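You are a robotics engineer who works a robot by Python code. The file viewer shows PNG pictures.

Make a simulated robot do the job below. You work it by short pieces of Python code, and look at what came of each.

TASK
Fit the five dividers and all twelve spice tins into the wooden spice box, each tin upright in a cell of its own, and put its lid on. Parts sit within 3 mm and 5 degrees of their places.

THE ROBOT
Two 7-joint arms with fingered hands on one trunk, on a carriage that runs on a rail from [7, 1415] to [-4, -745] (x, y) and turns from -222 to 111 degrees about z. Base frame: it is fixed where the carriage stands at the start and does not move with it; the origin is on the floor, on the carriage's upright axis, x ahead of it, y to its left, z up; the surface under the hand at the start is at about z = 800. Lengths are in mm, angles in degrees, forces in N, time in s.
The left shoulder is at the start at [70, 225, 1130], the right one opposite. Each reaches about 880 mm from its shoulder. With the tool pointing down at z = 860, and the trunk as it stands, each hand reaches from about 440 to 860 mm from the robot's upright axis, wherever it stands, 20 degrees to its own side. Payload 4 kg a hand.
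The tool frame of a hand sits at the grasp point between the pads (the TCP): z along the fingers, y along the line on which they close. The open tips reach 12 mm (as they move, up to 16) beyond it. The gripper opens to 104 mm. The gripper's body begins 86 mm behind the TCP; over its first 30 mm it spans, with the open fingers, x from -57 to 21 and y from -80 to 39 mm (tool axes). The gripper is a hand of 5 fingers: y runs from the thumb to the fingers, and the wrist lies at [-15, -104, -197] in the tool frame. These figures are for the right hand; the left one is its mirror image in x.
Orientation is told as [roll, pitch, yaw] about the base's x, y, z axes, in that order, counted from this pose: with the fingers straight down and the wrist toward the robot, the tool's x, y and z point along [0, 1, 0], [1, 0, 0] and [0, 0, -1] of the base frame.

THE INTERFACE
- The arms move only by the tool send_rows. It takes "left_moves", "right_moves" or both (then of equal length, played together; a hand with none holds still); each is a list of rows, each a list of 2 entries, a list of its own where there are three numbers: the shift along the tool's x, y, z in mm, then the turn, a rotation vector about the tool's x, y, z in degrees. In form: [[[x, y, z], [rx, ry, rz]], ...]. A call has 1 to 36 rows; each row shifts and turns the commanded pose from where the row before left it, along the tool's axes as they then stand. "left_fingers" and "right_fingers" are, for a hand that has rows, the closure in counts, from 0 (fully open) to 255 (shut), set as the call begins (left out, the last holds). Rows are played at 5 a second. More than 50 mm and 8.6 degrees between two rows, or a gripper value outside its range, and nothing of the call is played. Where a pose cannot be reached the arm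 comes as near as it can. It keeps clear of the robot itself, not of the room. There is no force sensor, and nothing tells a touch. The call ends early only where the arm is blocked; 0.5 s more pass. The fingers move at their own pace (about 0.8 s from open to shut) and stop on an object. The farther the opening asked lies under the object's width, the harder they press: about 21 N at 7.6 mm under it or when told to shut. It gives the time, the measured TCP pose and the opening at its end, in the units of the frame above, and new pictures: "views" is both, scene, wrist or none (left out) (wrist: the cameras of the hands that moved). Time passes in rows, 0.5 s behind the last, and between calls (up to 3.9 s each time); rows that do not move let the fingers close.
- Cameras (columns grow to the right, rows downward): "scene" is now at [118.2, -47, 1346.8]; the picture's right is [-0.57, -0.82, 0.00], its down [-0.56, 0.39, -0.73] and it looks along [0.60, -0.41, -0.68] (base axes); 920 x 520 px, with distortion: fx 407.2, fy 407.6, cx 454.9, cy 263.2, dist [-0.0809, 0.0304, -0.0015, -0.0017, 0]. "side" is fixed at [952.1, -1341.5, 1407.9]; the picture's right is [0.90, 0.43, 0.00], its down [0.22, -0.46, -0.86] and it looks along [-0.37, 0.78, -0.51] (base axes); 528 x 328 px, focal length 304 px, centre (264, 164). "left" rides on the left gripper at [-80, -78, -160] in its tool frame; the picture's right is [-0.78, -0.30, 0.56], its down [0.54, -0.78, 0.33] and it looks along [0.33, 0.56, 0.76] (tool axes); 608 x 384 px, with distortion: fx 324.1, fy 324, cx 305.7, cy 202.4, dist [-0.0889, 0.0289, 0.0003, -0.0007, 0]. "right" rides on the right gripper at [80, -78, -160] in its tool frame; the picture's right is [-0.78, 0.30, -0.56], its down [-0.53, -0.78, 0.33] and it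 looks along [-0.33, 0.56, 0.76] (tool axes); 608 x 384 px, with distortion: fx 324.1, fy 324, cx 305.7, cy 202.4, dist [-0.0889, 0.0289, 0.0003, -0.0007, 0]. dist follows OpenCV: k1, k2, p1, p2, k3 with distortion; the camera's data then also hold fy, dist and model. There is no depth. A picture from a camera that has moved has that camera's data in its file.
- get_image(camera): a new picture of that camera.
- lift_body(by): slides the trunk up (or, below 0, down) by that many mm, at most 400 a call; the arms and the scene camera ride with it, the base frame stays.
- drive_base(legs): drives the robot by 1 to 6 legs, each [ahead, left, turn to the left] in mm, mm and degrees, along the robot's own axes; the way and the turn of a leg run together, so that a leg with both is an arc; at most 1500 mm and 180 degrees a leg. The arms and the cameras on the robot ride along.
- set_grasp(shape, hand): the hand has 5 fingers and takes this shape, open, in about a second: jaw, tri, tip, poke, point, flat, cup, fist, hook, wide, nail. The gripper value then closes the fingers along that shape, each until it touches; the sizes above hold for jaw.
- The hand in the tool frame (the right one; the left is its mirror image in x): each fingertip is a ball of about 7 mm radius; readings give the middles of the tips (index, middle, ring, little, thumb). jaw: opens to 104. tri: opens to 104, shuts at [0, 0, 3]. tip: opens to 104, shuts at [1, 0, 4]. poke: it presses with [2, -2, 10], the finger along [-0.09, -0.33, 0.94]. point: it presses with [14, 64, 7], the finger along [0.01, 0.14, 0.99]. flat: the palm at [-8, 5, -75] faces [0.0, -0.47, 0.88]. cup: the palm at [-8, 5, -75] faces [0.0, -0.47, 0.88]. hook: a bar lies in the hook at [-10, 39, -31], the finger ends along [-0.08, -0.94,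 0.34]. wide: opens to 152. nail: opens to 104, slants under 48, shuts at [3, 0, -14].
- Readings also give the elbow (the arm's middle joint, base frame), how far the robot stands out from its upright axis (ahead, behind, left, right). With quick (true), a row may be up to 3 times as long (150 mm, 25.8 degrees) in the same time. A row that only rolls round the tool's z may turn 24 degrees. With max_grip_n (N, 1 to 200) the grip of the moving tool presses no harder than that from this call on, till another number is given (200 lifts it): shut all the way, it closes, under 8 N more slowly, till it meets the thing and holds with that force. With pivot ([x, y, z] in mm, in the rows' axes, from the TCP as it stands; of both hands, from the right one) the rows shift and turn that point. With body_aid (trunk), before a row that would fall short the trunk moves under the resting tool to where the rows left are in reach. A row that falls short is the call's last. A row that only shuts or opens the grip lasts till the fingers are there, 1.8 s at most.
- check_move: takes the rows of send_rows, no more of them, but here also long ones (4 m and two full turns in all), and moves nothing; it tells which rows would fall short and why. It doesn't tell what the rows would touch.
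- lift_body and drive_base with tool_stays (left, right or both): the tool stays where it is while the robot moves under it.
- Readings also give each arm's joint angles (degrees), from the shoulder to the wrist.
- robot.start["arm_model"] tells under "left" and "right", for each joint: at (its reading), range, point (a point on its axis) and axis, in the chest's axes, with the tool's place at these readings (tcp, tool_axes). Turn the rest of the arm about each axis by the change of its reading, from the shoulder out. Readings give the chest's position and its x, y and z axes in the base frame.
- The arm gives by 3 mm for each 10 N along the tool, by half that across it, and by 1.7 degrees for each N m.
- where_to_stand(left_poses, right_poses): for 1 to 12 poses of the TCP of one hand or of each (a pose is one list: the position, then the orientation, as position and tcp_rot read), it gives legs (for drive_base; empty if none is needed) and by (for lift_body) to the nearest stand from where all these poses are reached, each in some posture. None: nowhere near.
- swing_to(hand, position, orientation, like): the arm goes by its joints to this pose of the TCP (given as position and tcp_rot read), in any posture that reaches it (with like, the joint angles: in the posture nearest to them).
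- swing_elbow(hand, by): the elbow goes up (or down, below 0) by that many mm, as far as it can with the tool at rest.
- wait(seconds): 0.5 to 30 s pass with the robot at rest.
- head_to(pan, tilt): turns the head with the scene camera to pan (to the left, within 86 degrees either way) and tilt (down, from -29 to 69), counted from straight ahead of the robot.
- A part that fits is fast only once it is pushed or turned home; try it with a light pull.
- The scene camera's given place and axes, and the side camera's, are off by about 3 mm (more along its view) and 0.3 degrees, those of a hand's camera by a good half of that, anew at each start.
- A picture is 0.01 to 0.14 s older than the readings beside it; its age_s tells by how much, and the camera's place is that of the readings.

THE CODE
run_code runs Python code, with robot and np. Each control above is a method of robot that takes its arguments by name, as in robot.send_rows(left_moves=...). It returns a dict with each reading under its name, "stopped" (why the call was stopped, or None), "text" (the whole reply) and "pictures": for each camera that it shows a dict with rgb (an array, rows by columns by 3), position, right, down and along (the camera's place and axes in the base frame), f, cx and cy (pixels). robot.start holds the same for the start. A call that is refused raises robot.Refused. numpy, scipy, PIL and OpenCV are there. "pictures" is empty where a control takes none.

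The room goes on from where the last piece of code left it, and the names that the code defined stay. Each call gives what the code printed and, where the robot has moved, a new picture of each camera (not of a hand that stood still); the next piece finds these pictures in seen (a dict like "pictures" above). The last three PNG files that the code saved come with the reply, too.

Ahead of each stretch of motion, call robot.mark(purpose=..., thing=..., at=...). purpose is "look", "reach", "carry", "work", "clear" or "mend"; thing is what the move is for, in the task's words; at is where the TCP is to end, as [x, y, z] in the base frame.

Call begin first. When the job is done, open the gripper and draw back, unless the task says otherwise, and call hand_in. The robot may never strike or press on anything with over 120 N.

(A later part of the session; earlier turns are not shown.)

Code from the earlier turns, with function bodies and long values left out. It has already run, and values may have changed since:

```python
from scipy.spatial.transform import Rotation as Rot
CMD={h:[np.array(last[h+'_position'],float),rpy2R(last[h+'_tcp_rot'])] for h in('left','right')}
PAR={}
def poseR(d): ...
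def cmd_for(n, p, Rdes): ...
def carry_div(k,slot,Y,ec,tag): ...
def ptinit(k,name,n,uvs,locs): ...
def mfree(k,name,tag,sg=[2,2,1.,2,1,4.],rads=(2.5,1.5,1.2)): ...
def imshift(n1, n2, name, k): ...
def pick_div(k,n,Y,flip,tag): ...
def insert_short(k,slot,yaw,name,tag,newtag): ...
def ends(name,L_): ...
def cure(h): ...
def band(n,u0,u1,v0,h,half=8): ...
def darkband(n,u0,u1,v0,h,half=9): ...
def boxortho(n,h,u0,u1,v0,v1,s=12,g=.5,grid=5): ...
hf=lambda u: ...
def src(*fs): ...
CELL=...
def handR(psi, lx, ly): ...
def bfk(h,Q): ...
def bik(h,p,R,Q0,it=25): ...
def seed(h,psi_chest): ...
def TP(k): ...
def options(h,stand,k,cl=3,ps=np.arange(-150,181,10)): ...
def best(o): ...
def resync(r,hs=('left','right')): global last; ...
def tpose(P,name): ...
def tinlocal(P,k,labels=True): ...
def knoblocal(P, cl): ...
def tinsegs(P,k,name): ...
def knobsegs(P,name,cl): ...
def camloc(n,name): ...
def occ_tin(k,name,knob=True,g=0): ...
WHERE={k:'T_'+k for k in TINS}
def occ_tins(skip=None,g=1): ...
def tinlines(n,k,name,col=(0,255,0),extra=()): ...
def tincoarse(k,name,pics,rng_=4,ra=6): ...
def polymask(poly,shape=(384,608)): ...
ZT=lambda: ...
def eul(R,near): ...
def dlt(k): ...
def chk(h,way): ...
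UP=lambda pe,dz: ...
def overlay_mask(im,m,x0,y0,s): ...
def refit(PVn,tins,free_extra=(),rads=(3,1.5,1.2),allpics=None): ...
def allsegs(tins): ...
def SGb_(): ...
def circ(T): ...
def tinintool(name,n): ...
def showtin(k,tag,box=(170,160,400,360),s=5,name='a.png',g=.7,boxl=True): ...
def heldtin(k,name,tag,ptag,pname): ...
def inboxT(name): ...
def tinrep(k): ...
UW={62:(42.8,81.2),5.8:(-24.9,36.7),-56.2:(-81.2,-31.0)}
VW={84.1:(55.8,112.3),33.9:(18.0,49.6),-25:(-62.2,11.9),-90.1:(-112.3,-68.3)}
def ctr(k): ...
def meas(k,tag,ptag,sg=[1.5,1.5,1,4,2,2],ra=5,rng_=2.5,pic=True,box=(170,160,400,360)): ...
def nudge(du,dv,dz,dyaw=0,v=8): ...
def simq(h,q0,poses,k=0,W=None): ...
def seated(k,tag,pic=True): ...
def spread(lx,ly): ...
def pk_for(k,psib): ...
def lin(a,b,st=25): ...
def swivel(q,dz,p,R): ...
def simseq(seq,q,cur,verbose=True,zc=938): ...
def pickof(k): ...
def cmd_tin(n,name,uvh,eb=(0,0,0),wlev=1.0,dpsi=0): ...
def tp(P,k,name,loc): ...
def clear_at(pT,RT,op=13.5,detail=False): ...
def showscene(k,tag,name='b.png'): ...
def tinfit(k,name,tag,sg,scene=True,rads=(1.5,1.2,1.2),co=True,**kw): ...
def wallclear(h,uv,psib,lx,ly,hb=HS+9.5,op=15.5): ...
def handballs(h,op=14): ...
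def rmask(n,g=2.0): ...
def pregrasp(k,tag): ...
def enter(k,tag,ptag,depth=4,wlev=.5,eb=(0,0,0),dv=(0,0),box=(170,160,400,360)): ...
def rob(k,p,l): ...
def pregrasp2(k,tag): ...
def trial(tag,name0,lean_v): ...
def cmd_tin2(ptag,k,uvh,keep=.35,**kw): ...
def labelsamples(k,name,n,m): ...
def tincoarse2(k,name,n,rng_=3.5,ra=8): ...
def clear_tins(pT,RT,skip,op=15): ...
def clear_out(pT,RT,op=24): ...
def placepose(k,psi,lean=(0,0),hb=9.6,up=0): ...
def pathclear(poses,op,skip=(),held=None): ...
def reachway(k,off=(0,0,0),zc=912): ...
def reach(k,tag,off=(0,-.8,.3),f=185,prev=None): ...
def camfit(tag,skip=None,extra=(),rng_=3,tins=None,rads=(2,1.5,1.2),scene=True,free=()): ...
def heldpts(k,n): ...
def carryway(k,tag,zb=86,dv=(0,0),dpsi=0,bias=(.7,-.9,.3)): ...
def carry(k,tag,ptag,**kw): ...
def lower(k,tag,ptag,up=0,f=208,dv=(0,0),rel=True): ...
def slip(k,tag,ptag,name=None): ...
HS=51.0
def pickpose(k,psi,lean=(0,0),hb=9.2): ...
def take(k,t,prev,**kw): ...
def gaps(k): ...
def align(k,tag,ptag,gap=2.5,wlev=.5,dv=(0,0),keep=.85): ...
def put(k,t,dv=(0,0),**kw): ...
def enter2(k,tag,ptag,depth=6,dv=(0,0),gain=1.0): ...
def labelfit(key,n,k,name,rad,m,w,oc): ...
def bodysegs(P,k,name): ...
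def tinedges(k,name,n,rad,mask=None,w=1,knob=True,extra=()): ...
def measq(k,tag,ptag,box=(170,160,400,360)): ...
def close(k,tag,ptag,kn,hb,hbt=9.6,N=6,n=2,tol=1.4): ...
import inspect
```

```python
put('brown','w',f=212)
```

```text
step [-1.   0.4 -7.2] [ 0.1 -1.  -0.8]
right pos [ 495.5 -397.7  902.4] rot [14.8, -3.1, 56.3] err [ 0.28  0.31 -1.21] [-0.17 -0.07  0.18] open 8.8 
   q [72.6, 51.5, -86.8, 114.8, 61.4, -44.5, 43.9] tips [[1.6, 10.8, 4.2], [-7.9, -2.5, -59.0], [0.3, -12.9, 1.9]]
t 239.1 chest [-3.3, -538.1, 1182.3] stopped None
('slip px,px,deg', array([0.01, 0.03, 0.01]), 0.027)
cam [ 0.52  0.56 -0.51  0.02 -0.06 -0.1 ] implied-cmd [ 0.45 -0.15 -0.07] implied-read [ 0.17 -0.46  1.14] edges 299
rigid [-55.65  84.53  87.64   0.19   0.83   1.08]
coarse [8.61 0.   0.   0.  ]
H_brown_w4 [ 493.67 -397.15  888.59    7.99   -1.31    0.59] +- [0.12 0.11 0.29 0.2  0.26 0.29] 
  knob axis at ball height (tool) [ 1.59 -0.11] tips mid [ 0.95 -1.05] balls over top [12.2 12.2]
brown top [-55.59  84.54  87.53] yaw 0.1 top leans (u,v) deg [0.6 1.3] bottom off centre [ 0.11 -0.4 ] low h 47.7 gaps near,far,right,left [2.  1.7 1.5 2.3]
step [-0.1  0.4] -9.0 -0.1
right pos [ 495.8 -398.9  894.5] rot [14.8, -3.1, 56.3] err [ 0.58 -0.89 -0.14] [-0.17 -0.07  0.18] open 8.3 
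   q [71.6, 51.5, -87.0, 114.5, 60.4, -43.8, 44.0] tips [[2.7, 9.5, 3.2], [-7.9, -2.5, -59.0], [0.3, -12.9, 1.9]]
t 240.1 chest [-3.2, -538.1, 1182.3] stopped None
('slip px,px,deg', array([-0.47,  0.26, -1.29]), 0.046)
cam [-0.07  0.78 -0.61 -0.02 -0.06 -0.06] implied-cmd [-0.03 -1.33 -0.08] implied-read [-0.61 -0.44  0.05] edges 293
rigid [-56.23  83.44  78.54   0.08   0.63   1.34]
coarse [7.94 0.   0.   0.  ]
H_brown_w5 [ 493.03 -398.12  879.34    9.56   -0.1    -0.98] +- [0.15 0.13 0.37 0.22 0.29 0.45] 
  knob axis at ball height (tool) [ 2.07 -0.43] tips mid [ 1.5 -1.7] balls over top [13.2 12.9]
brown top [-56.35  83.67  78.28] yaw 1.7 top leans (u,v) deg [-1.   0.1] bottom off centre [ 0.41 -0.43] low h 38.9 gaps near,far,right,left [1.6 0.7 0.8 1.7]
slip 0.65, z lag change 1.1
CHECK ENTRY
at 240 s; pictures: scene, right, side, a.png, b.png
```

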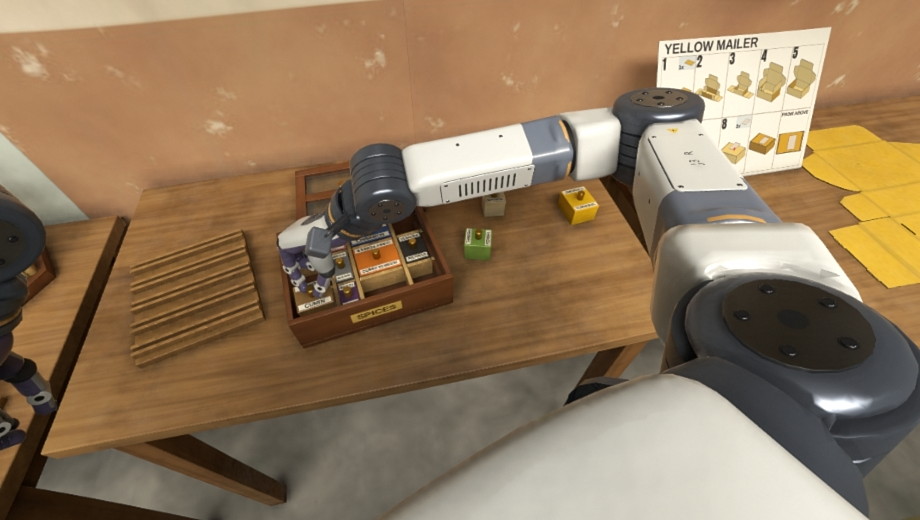

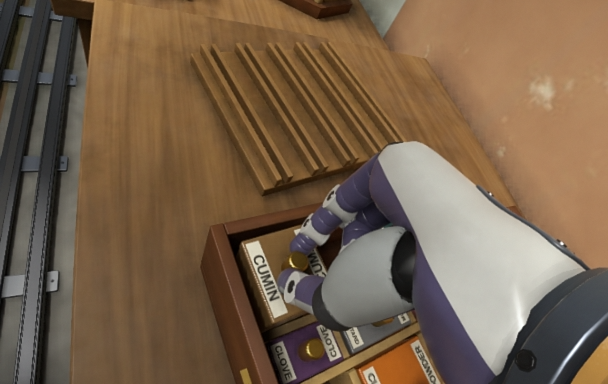

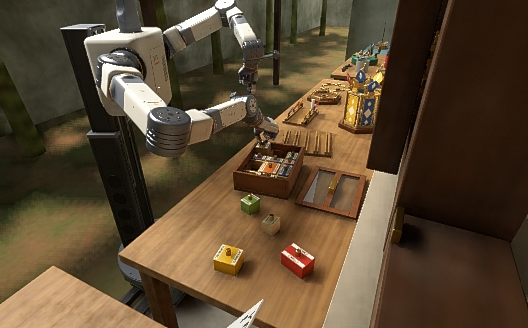

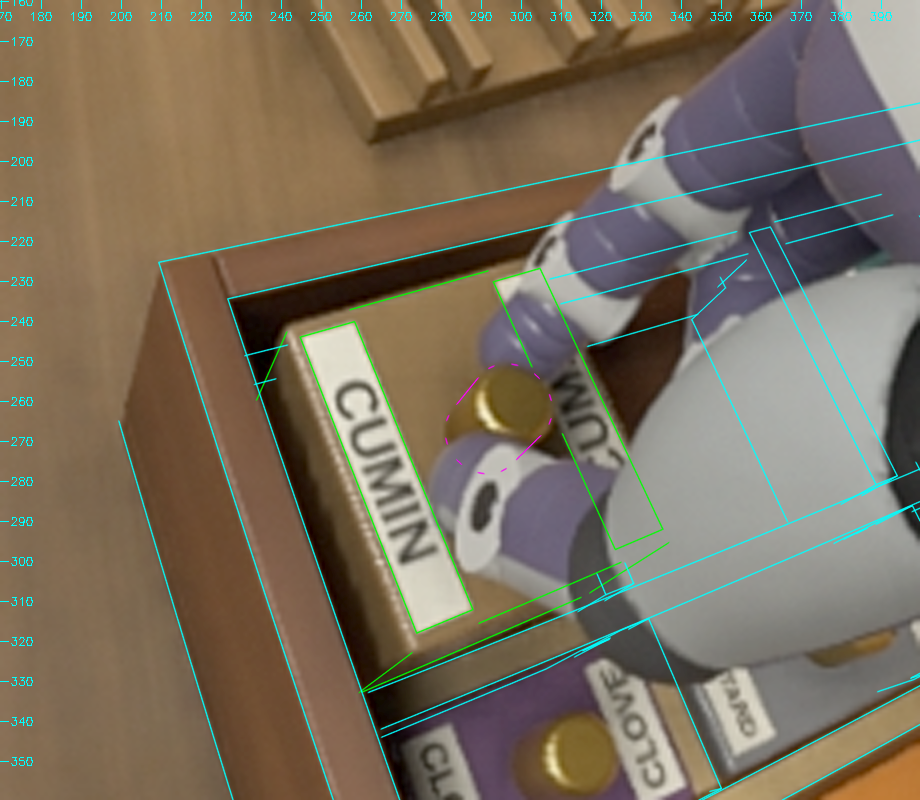

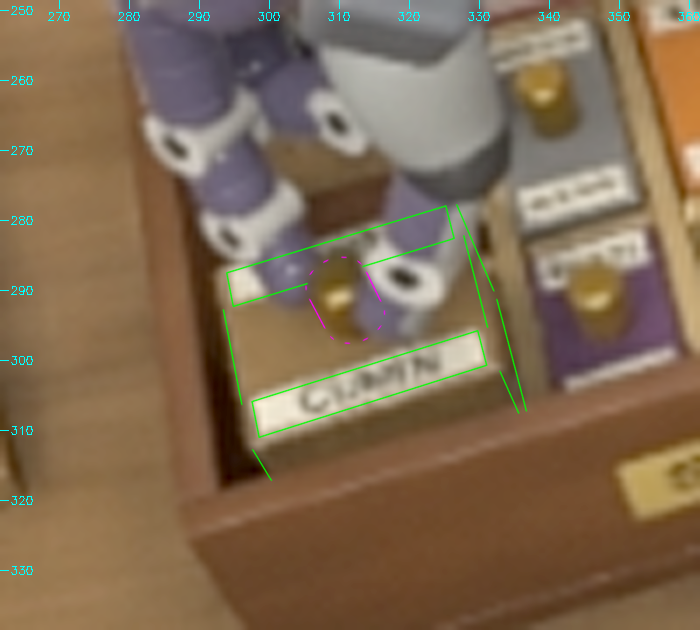

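```python
lower('brown','w6','w5',f=212,up=0.3)
```

```text
step [ -0.1   0.3 -27. ] wall (np.float64(10.9), [6.0, -27.0, -10.0]) (np.float64(8.2), [6.0, -31.0, -10.0])
right pos [ 496.1 -398.5  866.5] rot [14.8, -3.1, 56.3] err [ 0.97 -0.77 -1.16] [-0.17 -0.07  0.18] open 8.3 
   q [68.4, 50.7, -87.7, 112.7, 57.1, -41.4, 44.2] tips [[2.7, 9.5, 3.2], [-7.9, -2.5, -59.0], [0.3, -12.9, 1.9]]
t 241.4 chest [-3.2, -538.1, 1182.3] stopped None
('slip px,px,deg', array([ 0.38, -0.17,  1.16]), 0.16)
cam [-0.08  0.75 -0.91 -0.02  0.   -0.05] implied-cmd [-0.2  -1.4  -0.06] implied-read [-1.17 -0.63  1.1 ] edges 330
rigid [-56.57  83.9   51.32   1.68  -1.03   0.09]
coarse [6.2 0.  0.  0. ]
H_brown_w6 [ 492.89 -397.87  852.37    8.27    0.48   -1.01] +- [0.24 0.22 0.58 0.36 0.84 0.56] 
  knob axis at ball height (tool) [ 1.91 -0.43] tips mid [ 1.5 -1.7] balls over top [13.2 13. ]
brown top [-56.46  83.94  51.31] yaw 0.4 top leans (u,v) deg [-1.  -0.5] bottom off centre [0.32 0.22] low h 11.7 gaps near,far,right,left [2.1 1.4 2.  1.5]
right pos [ 495.9 -398.5  866.9] rot [14.8, -3.1, 56.3] err [ 0.77 -0.77 -0.76] [-0.17 -0.07  0.18] open 18.0 
   q [68.4, 50.7, -87.7, 112.7, 57.1, -41.5, 44.2] tips [[0.0, 16.1, 4.5], [-9.3, -2.7, -49.9], [0.7, -17.4, 3.2]]
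t 242.7 chest [-3.4, -538.1, 1182.3] stopped None
cam [-0.26  0.86 -0.75 -0.   -0.01 -0.06] implied-cmd [-0.5  -1.32 -0.02] implied-read [-1.27 -0.55  0.74] edges 340
coarse [ 6.34 -0.5  -0.5  -1.  ]
P_brown [ 492.78 -398.01  851.38    8.09   -0.86    0.37] +- [0.26 0.21 0.6  0.33 0.59 0.51] 
  knob axis at ball height (tool) [ 1.23 -0.15] tips mid [ 0.35 -0.65] balls over top [13.  12.1]
brown top [-56.58  83.81  50.32] yaw 0.2 top leans (u,v) deg [0.4 0.9] bottom off centre [-0.73 -0.82] low h 10.8 gaps near,far,right,left [1.1 2.5 1.  2.6]
at 243 s; pictures: scene, right, side, a.png
```

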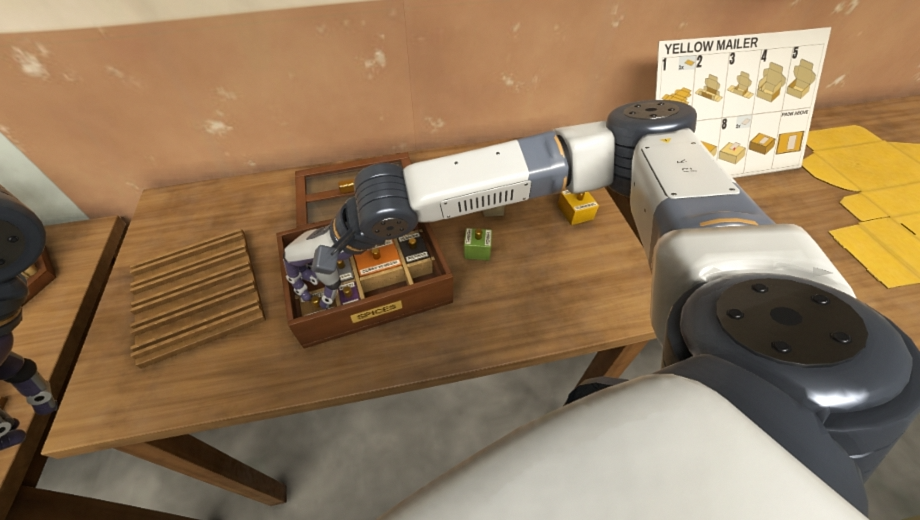

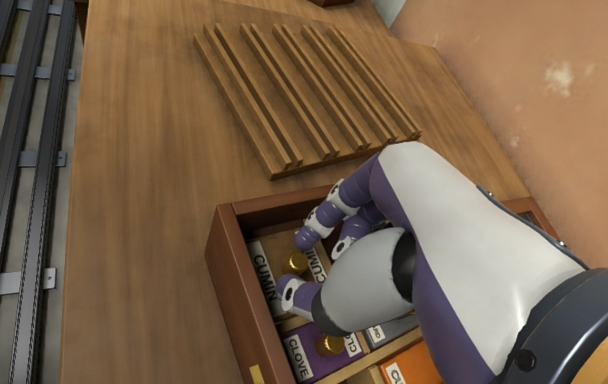

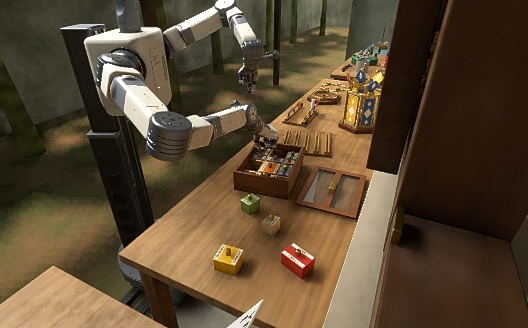

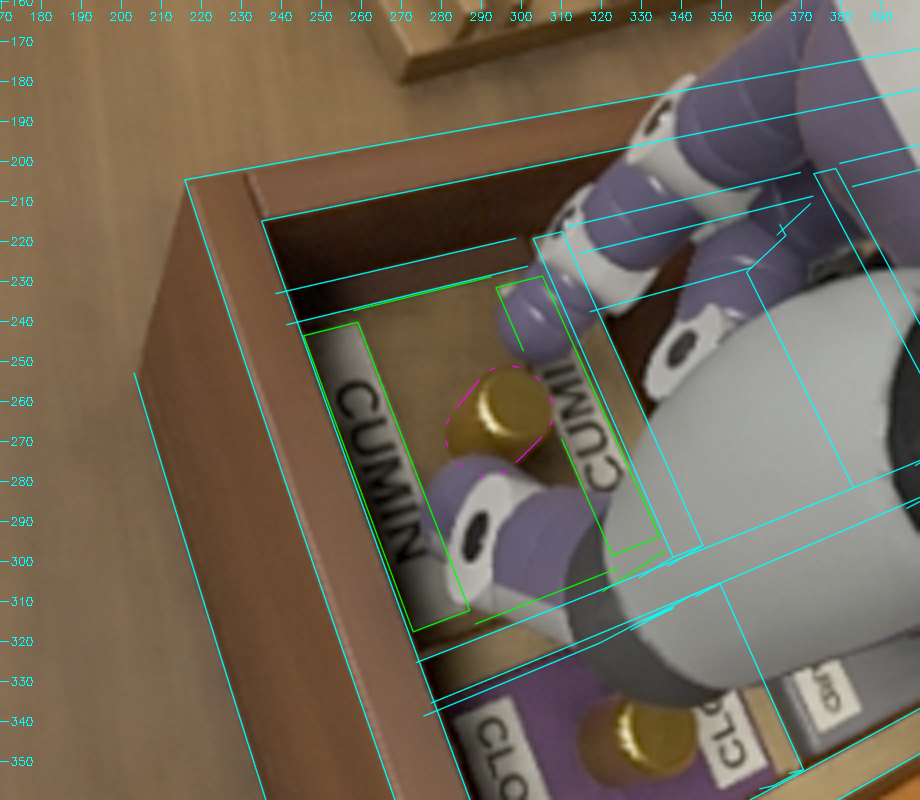

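```python
take('green','n','brown',f=197,off=(0,-.8,.5))
```

```text
rows 13 margin 30 elbow z 1105 clear [8, 10, 14, 18, 24, 30, 30, 34, 35, 44, 39, 39, 31, 24, 26, 21, 24, 35, 41, 47, 43, 40, 38, 36, 36, 36]
right pos [ 587.5 -680.1  853.2] rot [9.8, 6.0, 99.2] err [ 1.68  0.12 -0.02] [ 0.01 -0.24 -0.26] open 23.6 
   q [68.4, 70.5, -84.5, 85.7, 117.3, -68.0, -65.4] tips [[1.7, 18.8, 3.6], [-8.9, -3.8, -47.0], [0.0, -19.5, 2.3]]
t 245.8 chest [-3.0, -538.8, 1188.9] stopped None
cam [ 0.73 -1.    0.06 -0.06 -0.02  0.02] implied-cmd [0.93 1.09 0.83] implied-read [-0.75  0.96  0.85] edges 871
green [ 584.63 -680.11   71.94] [46.57 40.42] knob in tool [ 1.59 -0.38] balls over top 10.7 [ 8.7 13.8]
right pos [ 586.8 -679.8  853.3] rot [9.9, 6.1, 99.2] err [0.98 0.42 0.08] [-0.11 -0.16 -0.27] open 9.0 
   q [68.4, 70.6, -84.5, 85.7, 117.2, -67.9, -65.3] tips [[-0.1, 9.9, 4.2], [-9.3, -2.5, -53.0], [0.3, -13.9, 1.1]]
t 247.3 chest [-2.7, -538.8, 1188.8] stopped None
cam [ 0.45 -0.77  0.19 -0.11  0.01  0.02] implied-cmd [0.76 0.81 0.39] implied-read [-0.22  0.39  0.31] edges 807
coarse [ 7.32 -0.5  -1.5   2.  ]
G_green [ 584.57 -681.51  839.99   74.02    0.96    1.37] +- [0.07 0.09 0.24 0.17 0.27 0.31] 
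  knob axis at ball height (tool) [ 1.59 -1.34] tips mid [ 0.1 -2. ] balls over top [ 8.6 13.9]
moved [-0.1 -1.4  2.1]
at 247 s; pictures: scene, right, side, a.png
```

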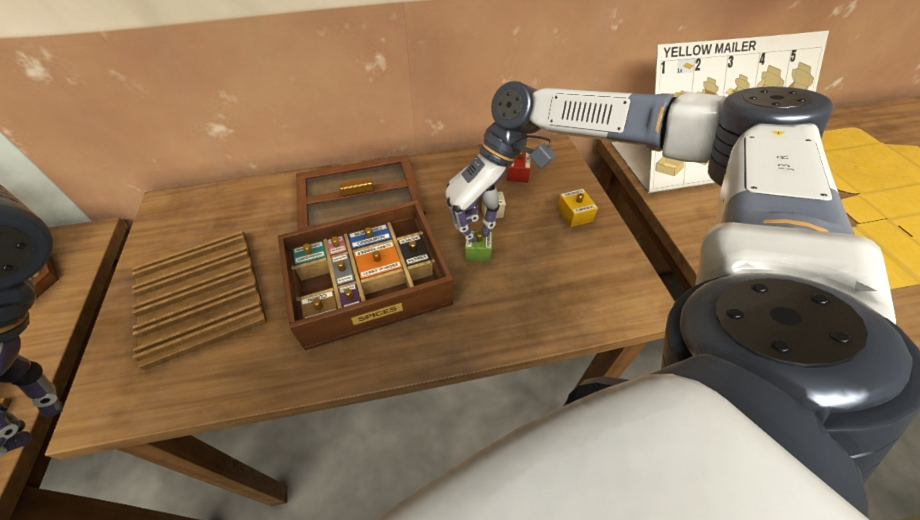

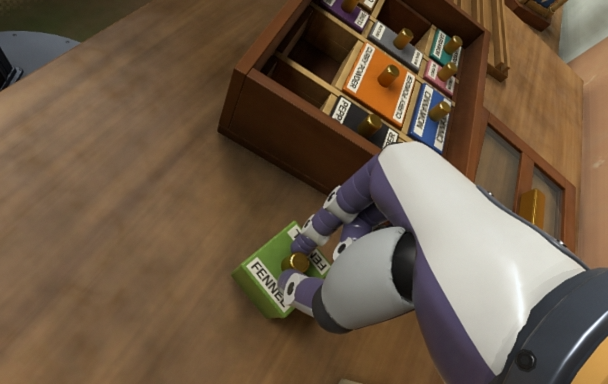

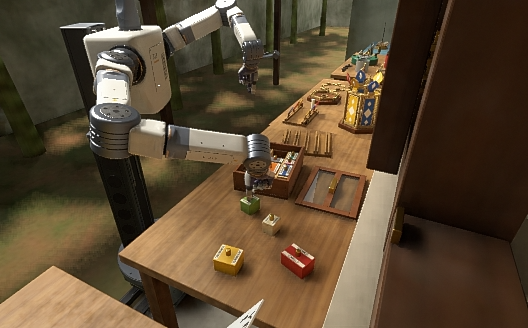

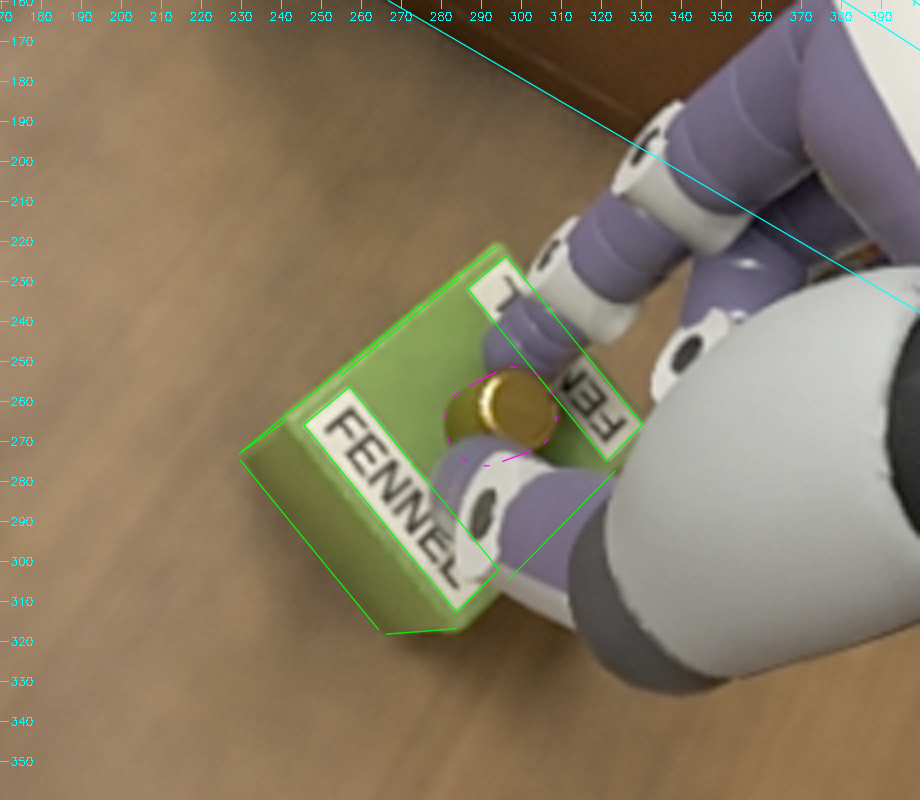

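```python
carry('green','n3','n2',bias=(0,0,.3))
```

```text
rows 14 margin 16 elbow z 1146 [ 9.3  5.6 33.3] hand clear 33.0 tin clear [54, 54, 54, 53, 50, 48, 42, 36, 29, 24, 19, 16, 14, 14, 14, 13, 13, 13, 13, 13, 12, 10, 7, 7, 7, 7, 7, 7]
right pos [ 520.4 -571.6  910.5] rot [9.3, 5.5, 33.5] err [ 0.73 -0.29  0.26] [ 0.03 -0.05  0.24] open 8.7 
   q [69.2, 75.4, -83.4, 126.7, 58.4, -54.8, 54.5] tips [[-0.1, 9.9, 4.2], [-8.1, -1.8, -58.4], [0.2, -12.9, 2.4]]
t 250.6 chest [-3.3, -537.7, 1194.1] stopped None
cam [-0.14  0.42 -0.51  0.11  0.02 -0.02] implied-cmd [-0.1  -0.27  0.41] implied-read [-0.83  0.02  0.15] edges 1316
rigid [-56.19 -90.51  95.92   0.57   0.45  -0.74]
coarse [ 7.97  0.   -0.5   2.  ]
H_green_n3 [ 516.59 -570.95  897.03   10.44   -0.72    4.38] +- [0.17 0.07 0.43 0.17 0.29 0.31] 
  knob axis at ball height (tool) [ 1.45 -1.05] tips mid [ 0.05 -1.5 ] balls over top [ 9.4 11.7]
green top [-56.69 -90.75  95.97] yaw 2.6 top leans (u,v) deg [4.3 0.9] bottom off centre [-3.55 -1.08] low h 55.1 gaps near,far,right,left [-2.5  4.5 -0.3  1.9]
('slip px,px,deg', array([ 0.04,  0.43, -2.48]), 0.089)
at 251 s; pictures: scene, right, side, a.png, b.png
```

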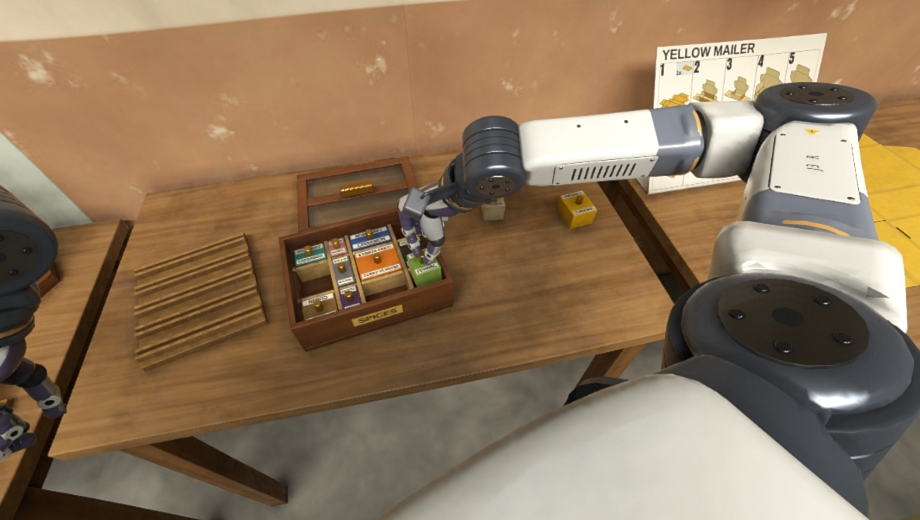

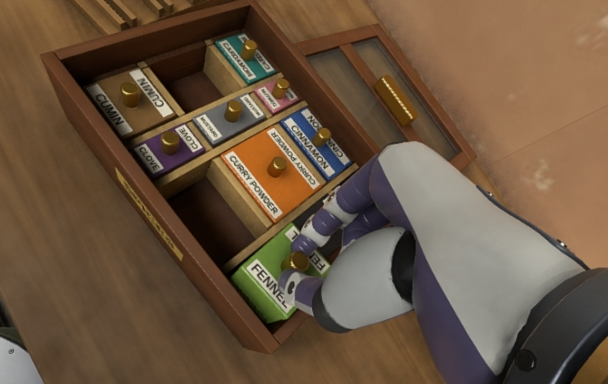

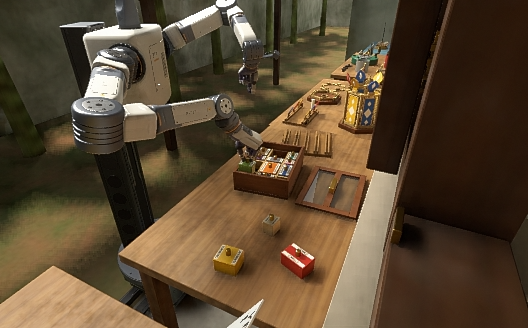

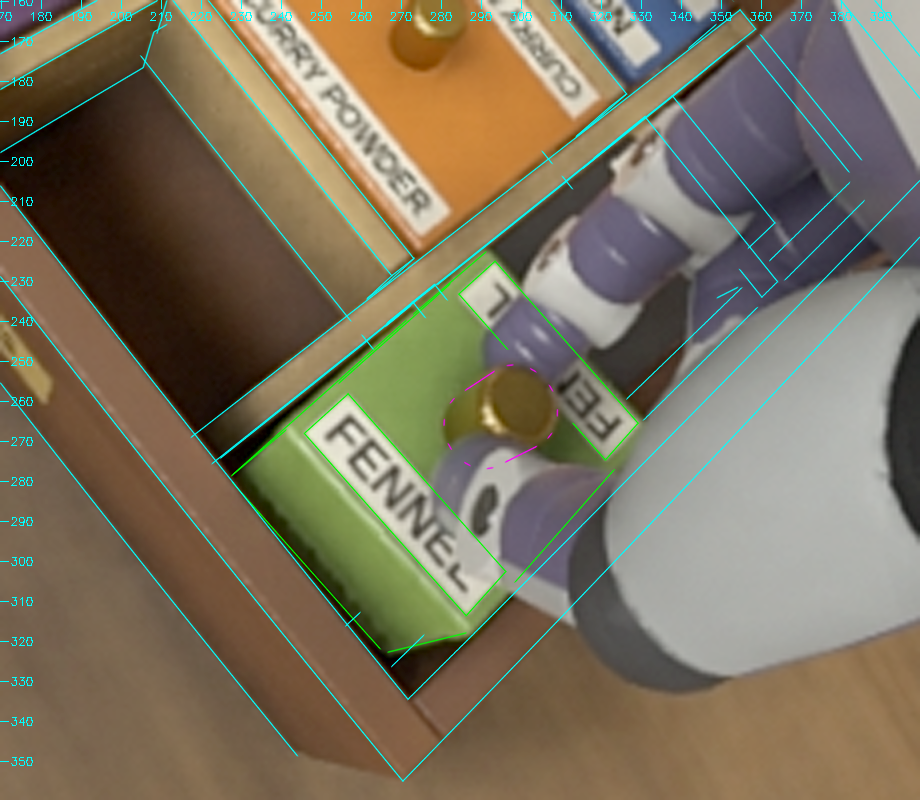

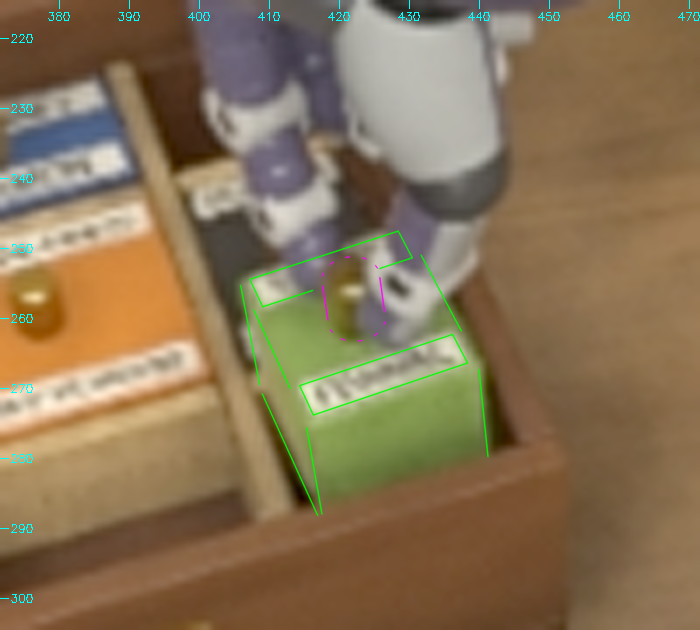

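```python
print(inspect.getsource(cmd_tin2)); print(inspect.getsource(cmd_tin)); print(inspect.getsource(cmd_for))
for w in (.5,.75,1.):
    top,yaw,lean,bot=inboxT(WHERE['green']); c=ctr('green')+np.radians(lean)*(1-w)*39.2
    p1,e1=cmd_tin2('n3','green',(*c,HS),wlev=w,keep=.85)
    print(w,p1.round(1),e1.round(1),clear_at(p1,poseR(e1),11.5,True),clear_at(p1,poseR(e1),7+51*(1-213/255),True))
```

```text
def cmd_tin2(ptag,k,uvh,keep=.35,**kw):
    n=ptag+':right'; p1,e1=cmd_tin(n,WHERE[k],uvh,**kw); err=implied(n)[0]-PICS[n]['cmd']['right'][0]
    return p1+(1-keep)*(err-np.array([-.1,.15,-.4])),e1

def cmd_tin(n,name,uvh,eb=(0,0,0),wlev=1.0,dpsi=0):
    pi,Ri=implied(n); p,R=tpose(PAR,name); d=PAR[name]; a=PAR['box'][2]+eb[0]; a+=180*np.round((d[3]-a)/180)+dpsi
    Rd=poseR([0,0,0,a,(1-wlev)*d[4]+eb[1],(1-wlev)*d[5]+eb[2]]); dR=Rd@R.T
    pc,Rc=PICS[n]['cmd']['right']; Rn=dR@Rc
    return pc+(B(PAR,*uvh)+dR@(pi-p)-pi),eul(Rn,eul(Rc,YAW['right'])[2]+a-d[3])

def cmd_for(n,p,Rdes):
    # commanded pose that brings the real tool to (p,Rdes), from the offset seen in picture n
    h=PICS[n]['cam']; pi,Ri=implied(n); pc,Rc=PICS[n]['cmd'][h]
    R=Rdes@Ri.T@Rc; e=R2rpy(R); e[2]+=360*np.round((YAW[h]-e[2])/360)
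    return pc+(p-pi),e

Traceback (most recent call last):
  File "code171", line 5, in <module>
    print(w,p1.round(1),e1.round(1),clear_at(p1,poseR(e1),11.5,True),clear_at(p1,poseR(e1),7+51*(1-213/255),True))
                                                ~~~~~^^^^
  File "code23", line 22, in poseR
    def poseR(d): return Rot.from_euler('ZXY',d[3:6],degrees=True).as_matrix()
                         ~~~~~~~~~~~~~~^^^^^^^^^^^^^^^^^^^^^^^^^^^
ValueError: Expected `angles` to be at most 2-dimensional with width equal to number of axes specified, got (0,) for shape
at 251 s; pictures: none, as the robot has not moved
```

```python
def rpyR(e): return Rot.from_euler('xyz',e,degrees=True).as_matrix()@np.array([[0,1,0],[1,0,0],[0,0,-1.]])
print(np.abs(rpyR(cure('right'))-CMD['right'][1]).max())
for w in (.5,.75,1.):
    top,yaw,lean,bot=inboxT(WHERE['green']); c=ctr('green')+np.radians(lean)*(1-w)*39.2
    p1,e1=cmd_tin2('n3','green',(*c,HS),wlev=w,keep=.85)
    print(w,p1.round(1),e1.round(1),clear_at(p1,rpyR(e1),11.5,True),clear_at(p1,rpyR(e1),7+51*(1-213/255),True))
```

```text
1.1102230246251565e-16
0.5 [ 521.1 -570.6  865.5] [ 8.8  3.4 30.7] (np.float64(8.4), [6.0, -27.0, -10.0]) (np.float64(5.3), [6.0, -31.0, -10.0])
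0.75 [ 520.1 -570.9  865.5] [ 8.5  2.3 30.7] (np.float64(7.0), [6.0, -27.0, -10.0]) (np.float64(4.0), [6.0, -31.0, -10.0])
1.0 [ 519.1 -571.3  865.6] [ 8.3  1.2 30.7] (np.float64(5.7), [6.0, -27.0, -10.0]) (np.float64(2.7), [6.0, -31.0, -10.0])
at 251 s; pictures: none, as the robot has not moved
```

```python
big=align('green','n4','n3',wlev=.65); print(big)
```

```text
step [ 0.8  0.5 -8.4] [-0.7 -2.8 -2.6]
right pos [ 521.6 -570.9  901.2] rot [9.0, 2.7, 30.5] err [ 1.09 -0.08 -0.61] [ 0.34  0.15 -0.19] open 8.7 
   q [66.6, 75.8, -83.9, 128.3, 50.2, -53.5, 61.6] tips [[-0.1, 9.9, 4.2], [-8.1, -1.8, -58.4], [0.2, -12.9, 2.4]]
t 251.8 chest [-3.2, -537.7, 1194.1] stopped None
('slip px,px,deg', array([-0.  ,  0.04, -0.09]), 0.018)
cam [-0.33  1.06  0.08  0.07 -0.03 -0.  ] implied-cmd [ 0.29 -0.38 -1.04] implied-read [-0.8  -0.3  -0.43] edges 1365
rigid [-54.73 -90.21  85.99  -0.34   1.72  -0.12]
coarse [8.65 0.   0.   0.  ]
H_green_n4 [ 518.36 -570.14  887.22    7.63   -0.06    2.07] +- [0.15 0.06 0.34 0.17 0.26 0.35] 
  knob axis at ball height (tool) [ 1.51 -1.07] tips mid [ 0.05 -1.5 ] balls over top [ 9.3 11.4]
green top [-54.83 -90.19  86.15] yaw -0.2 top leans (u,v) deg [2.1 0.1] bottom off centre [-0.14  0.07] low h 46.3 gaps near,far,right,left [1.6 1.9 1.8 1.6]
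0.045
at 252 s; pictures: scene, right, side, a.png, b.png
```

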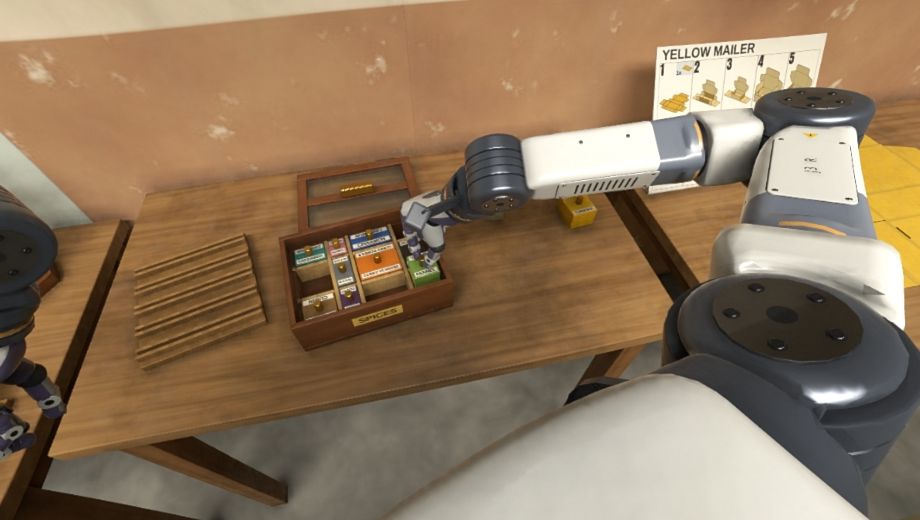

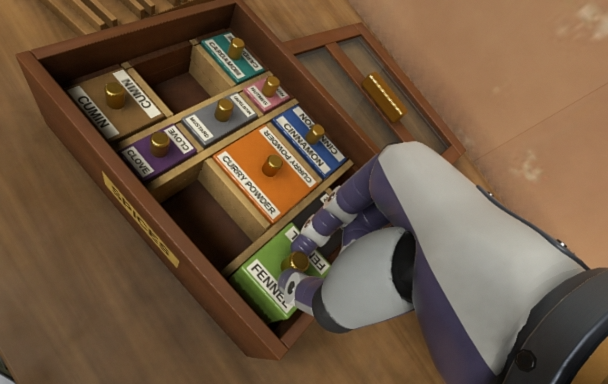

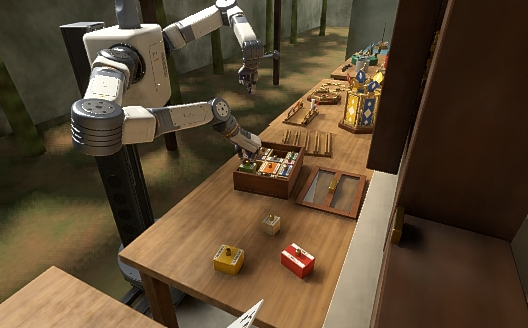

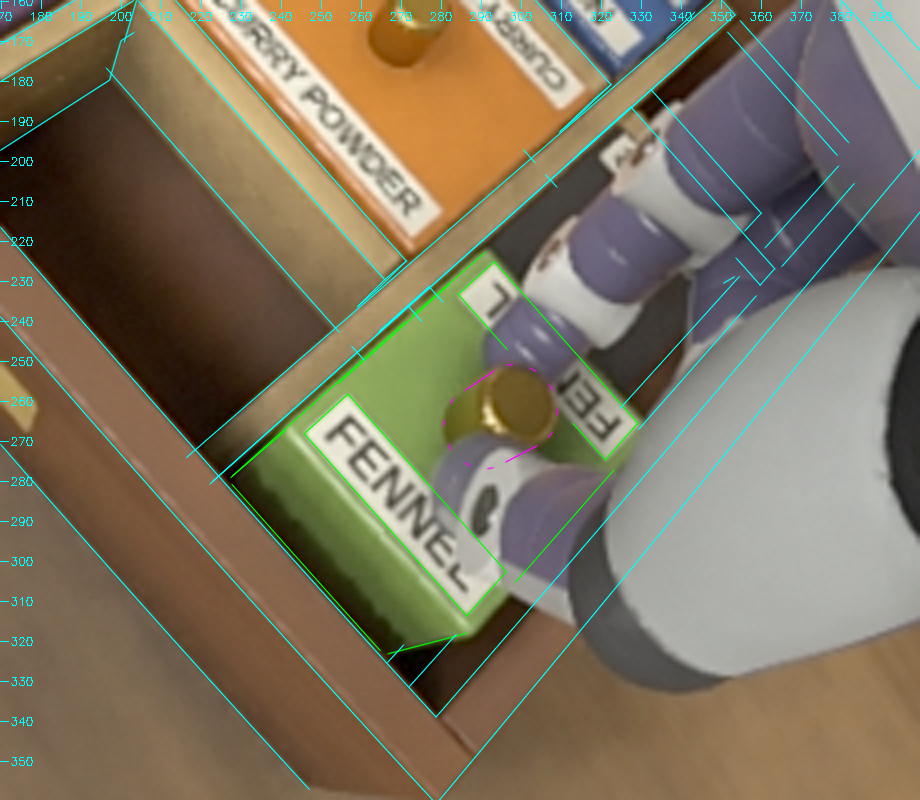

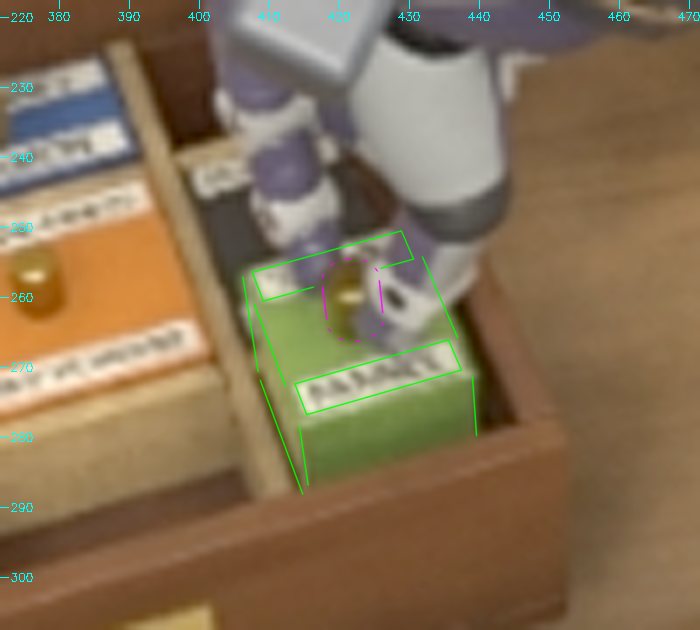

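```python
if enter2('green','n5','n4'): lower('green','n6','n5',f=213,up=.7)
else: print('CHECK')
```

```text
step [ 0.1 -0.1] -7.6 0.2
right pos [ 522.6 -570.9  895. ] rot [8.9, 2.7, 30.6] err [ 2.09 -0.08  0.8 ] [ 0.26  0.1  -0.08] open 8.7 
   q [65.8, 75.3, -84.2, 127.8, 49.1, -53.0, 62.1] tips [[-0.1, 9.9, 4.2], [-8.1, -1.8, -58.4], [0.2, -12.9, 2.4]]
t 252.8 chest [-3.2, -537.7, 1194.1] stopped None
('slip px,px,deg', array([ 0.04,  0.03, -0.1 ]), 0.025)
cam [-0.06  0.74 -0.52  0.04 -0.1   0.03] implied-cmd [0.26 0.24 0.3 ] implied-read [-1.84  0.33 -0.5 ] edges 1354
rigid [-54.78 -89.58  79.89  -0.18   2.07   0.07]
coarse [7.62 0.   0.   0.  ]
H_green_n5 [ 518.29 -569.58  880.99    7.73   -0.26    2.29] +- [0.15 0.06 0.34 0.17 0.26 0.36] 
  knob axis at ball height (tool) [ 1.5  -1.07] tips mid [ 0.05 -1.5 ] balls over top [ 9.3 11.3]
green top [-54.82 -89.63  79.93] yaw -0.1 top leans (u,v) deg [2.3 0.3] bottom off centre [-0.28  0.5 ] low h 40.0 gaps near,far,right,left [1.5 2.1 2.2 1.2]
slip 0.05, z lag change 1.4
step [ -0.3  -0.5 -28.2] wall (np.float64(7.8), [6.0, -27.0, -10.0]) (np.float64(4.9), [6.0, -31.0, -10.0])
right pos [ 519.8 -572.   866.1] rot [8.9, 2.7, 30.6] err [-0.42 -0.73  0.13] [ 0.26  0.1  -0.08] open 8.7 
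   q [62.2, 74.2, -85.5, 125.9, 44.1, -50.0, 64.1] tips [[-0.1, 9.9, 4.2], [-8.1, -1.8, -58.4], [0.2, -12.9, 2.4]]
t 254.0 chest [-3.4, -537.7, 1194.1] stopped None
('slip px,px,deg', array([-0.05, -0.39,  0.18]), 0.064)
cam [-0.2   0.72  0.04  0.1  -0.08  0.  ] implied-cmd [-0.48 -0.09 -0.09] implied-read [-0.07  0.64 -0.22] edges 1335
rigid [-55.95 -90.27  51.3   -0.14   2.26   0.26]
coarse [7.98 0.   0.   0.  ]
H_green_n6 [ 517.15 -570.16  852.8     7.63    0.48    1.82] +- [0.28 0.07 0.63 0.19 0.27 0.58] 
  knob axis at ball height (tool) [ 1.65 -1.21] tips mid [ 0.05 -1.5 ] balls over top [ 8.8 11.1]
green top [-56.03 -90.05  51.74] yaw -0.2 top leans (u,v) deg [ 1.8 -0.5] bottom off centre [-1.17  0.59] low h 11.9 gaps near,far,right,left [0.6 2.9 2.3 1.1]
right pos [ 520.  -571.9  866.1] rot [8.9, 2.7, 30.6] err [-0.22 -0.63  0.13] [ 0.26  0.1  -0.08] open 16.7 
   q [62.2, 74.2, -85.5, 125.9, 44.1, -50.0, 64.1] tips [[-0.4, 15.8, 4.5], [-7.8, -4.0, -49.1], [-0.6, -15.5, 2.7]]
t 255.4 chest [-3.3, -537.7, 1194.1] stopped None
cam [-0.09  0.51  0.45  0.09 -0.07  0.  ] implied-cmd [ 0.08  0.06 -0.29] implied-read [ 0.29  0.69 -0.42] edges 1343
coarse [7.7 0.5 0.5 0. ]
P_green [ 517.79 -569.86  852.06    8.17    0.22    0.93] +- [0.29 0.06 0.64 0.19 0.27 0.54] 
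  knob axis at ball height (tool) [ 1.8  -1.18] tips mid [-0.5   0.15] balls over top [ 8.7 11.4]
green top [-55.36 -89.84  50.99] yaw 0.3 top leans (u,v) deg [ 0.9 -0.2] bottom off centre [0.1  0.61] low h 11.6 gaps near,far,right,left [1.8 1.6 2.3 1.1]
at 255 s; pictures: scene, right, side, b.png, a.png
```

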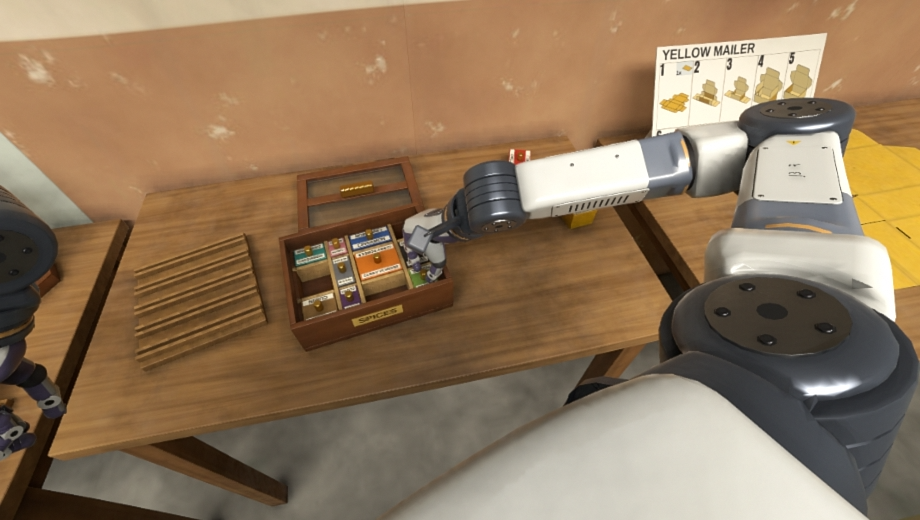

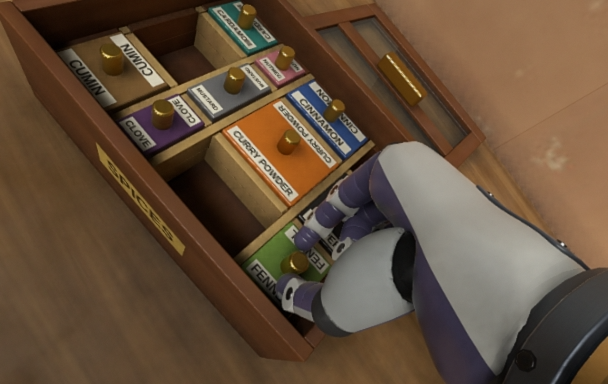

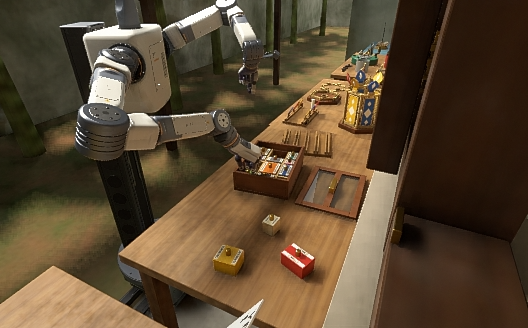

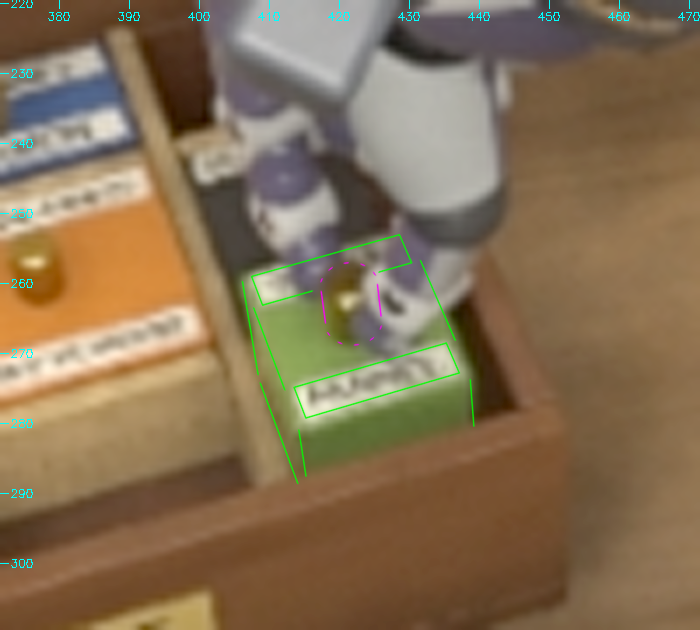

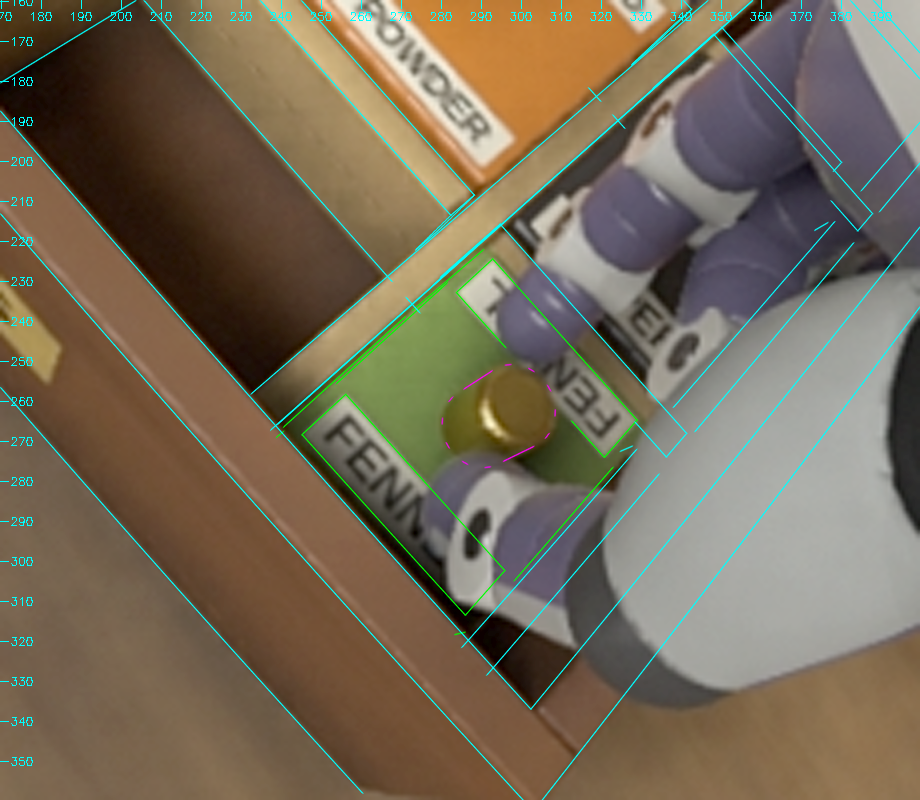

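```python
take('cream','m','green',f=199,off=(0,-.8,.3))
```

```text
rows 12 margin 16 elbow z 1143 clear [4, 6, 10, 15, 16, 21, 21, 21, 25, 35, 46, 57, 70, 83, 92, 102, 104, 108, 104, 99, 97, 96, 96, 96]
right pos [ 683.6 -736.4  853.2] rot [-27.9, 4.1, 46.9] err [0.33 0.89 0.15] [-0.09  0.28 -0.13] open 24.9 
   q [62.1, 78.5, -85.7, 104.0, 38.8, -42.2, 19.3] tips [[1.3, 17.7, 3.9], [-8.1, -3.1, -46.6], [0.0, -19.0, 2.1]]
t 258.1 chest [-3.0, -538.0, 1197.4] stopped None
cam [ 0.75  0.28 -0.26 -0.02  0.01  0.01] implied-cmd [0.72 0.68 1.07] implied-read [ 0.39 -0.21  0.93] edges 113
cream [ 683.78 -737.65   -7.2 ] [34.59 40.44] knob in tool [ 1.1  -0.62] balls over top 10.4 [ 8.9 13.7]
right pos [ 683.3 -736.7  852.8] rot [-27.9, 4.1, 46.9] err [ 0.03  0.59 -0.25] [-0.09  0.28 -0.13] open 13.6 
   q [62.1, 78.5, -85.7, 104.1, 38.7, -42.2, 19.5] tips [[0.3, 10.2, 3.2], [-7.8, -2.7, -48.3], [-0.6, -13.8, 3.2]]
t 259.5 chest [-3.0, -538.1, 1197.4] stopped None
cam [ 0.62 -0.09 -0.31  0.    0.    0.02] implied-cmd [0.4  0.89 0.67] implied-read [0.37 0.3  0.92] edges 25
coarse [ 5.3 -0.5 -0.5  2. ]
G_cream [ 682.91 -738.24  839.91   -5.74    0.11    0.49] +- [0.28 0.11 0.25 0.29 0.23 0.37] 
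  knob axis at ball height (tool) [ 0.79 -1.6 ] tips mid [-0.15 -1.8 ] balls over top [10.2 12.2]
moved [-0.9 -0.6  1.5]
at 259 s; pictures: scene, right, side, a.png
```

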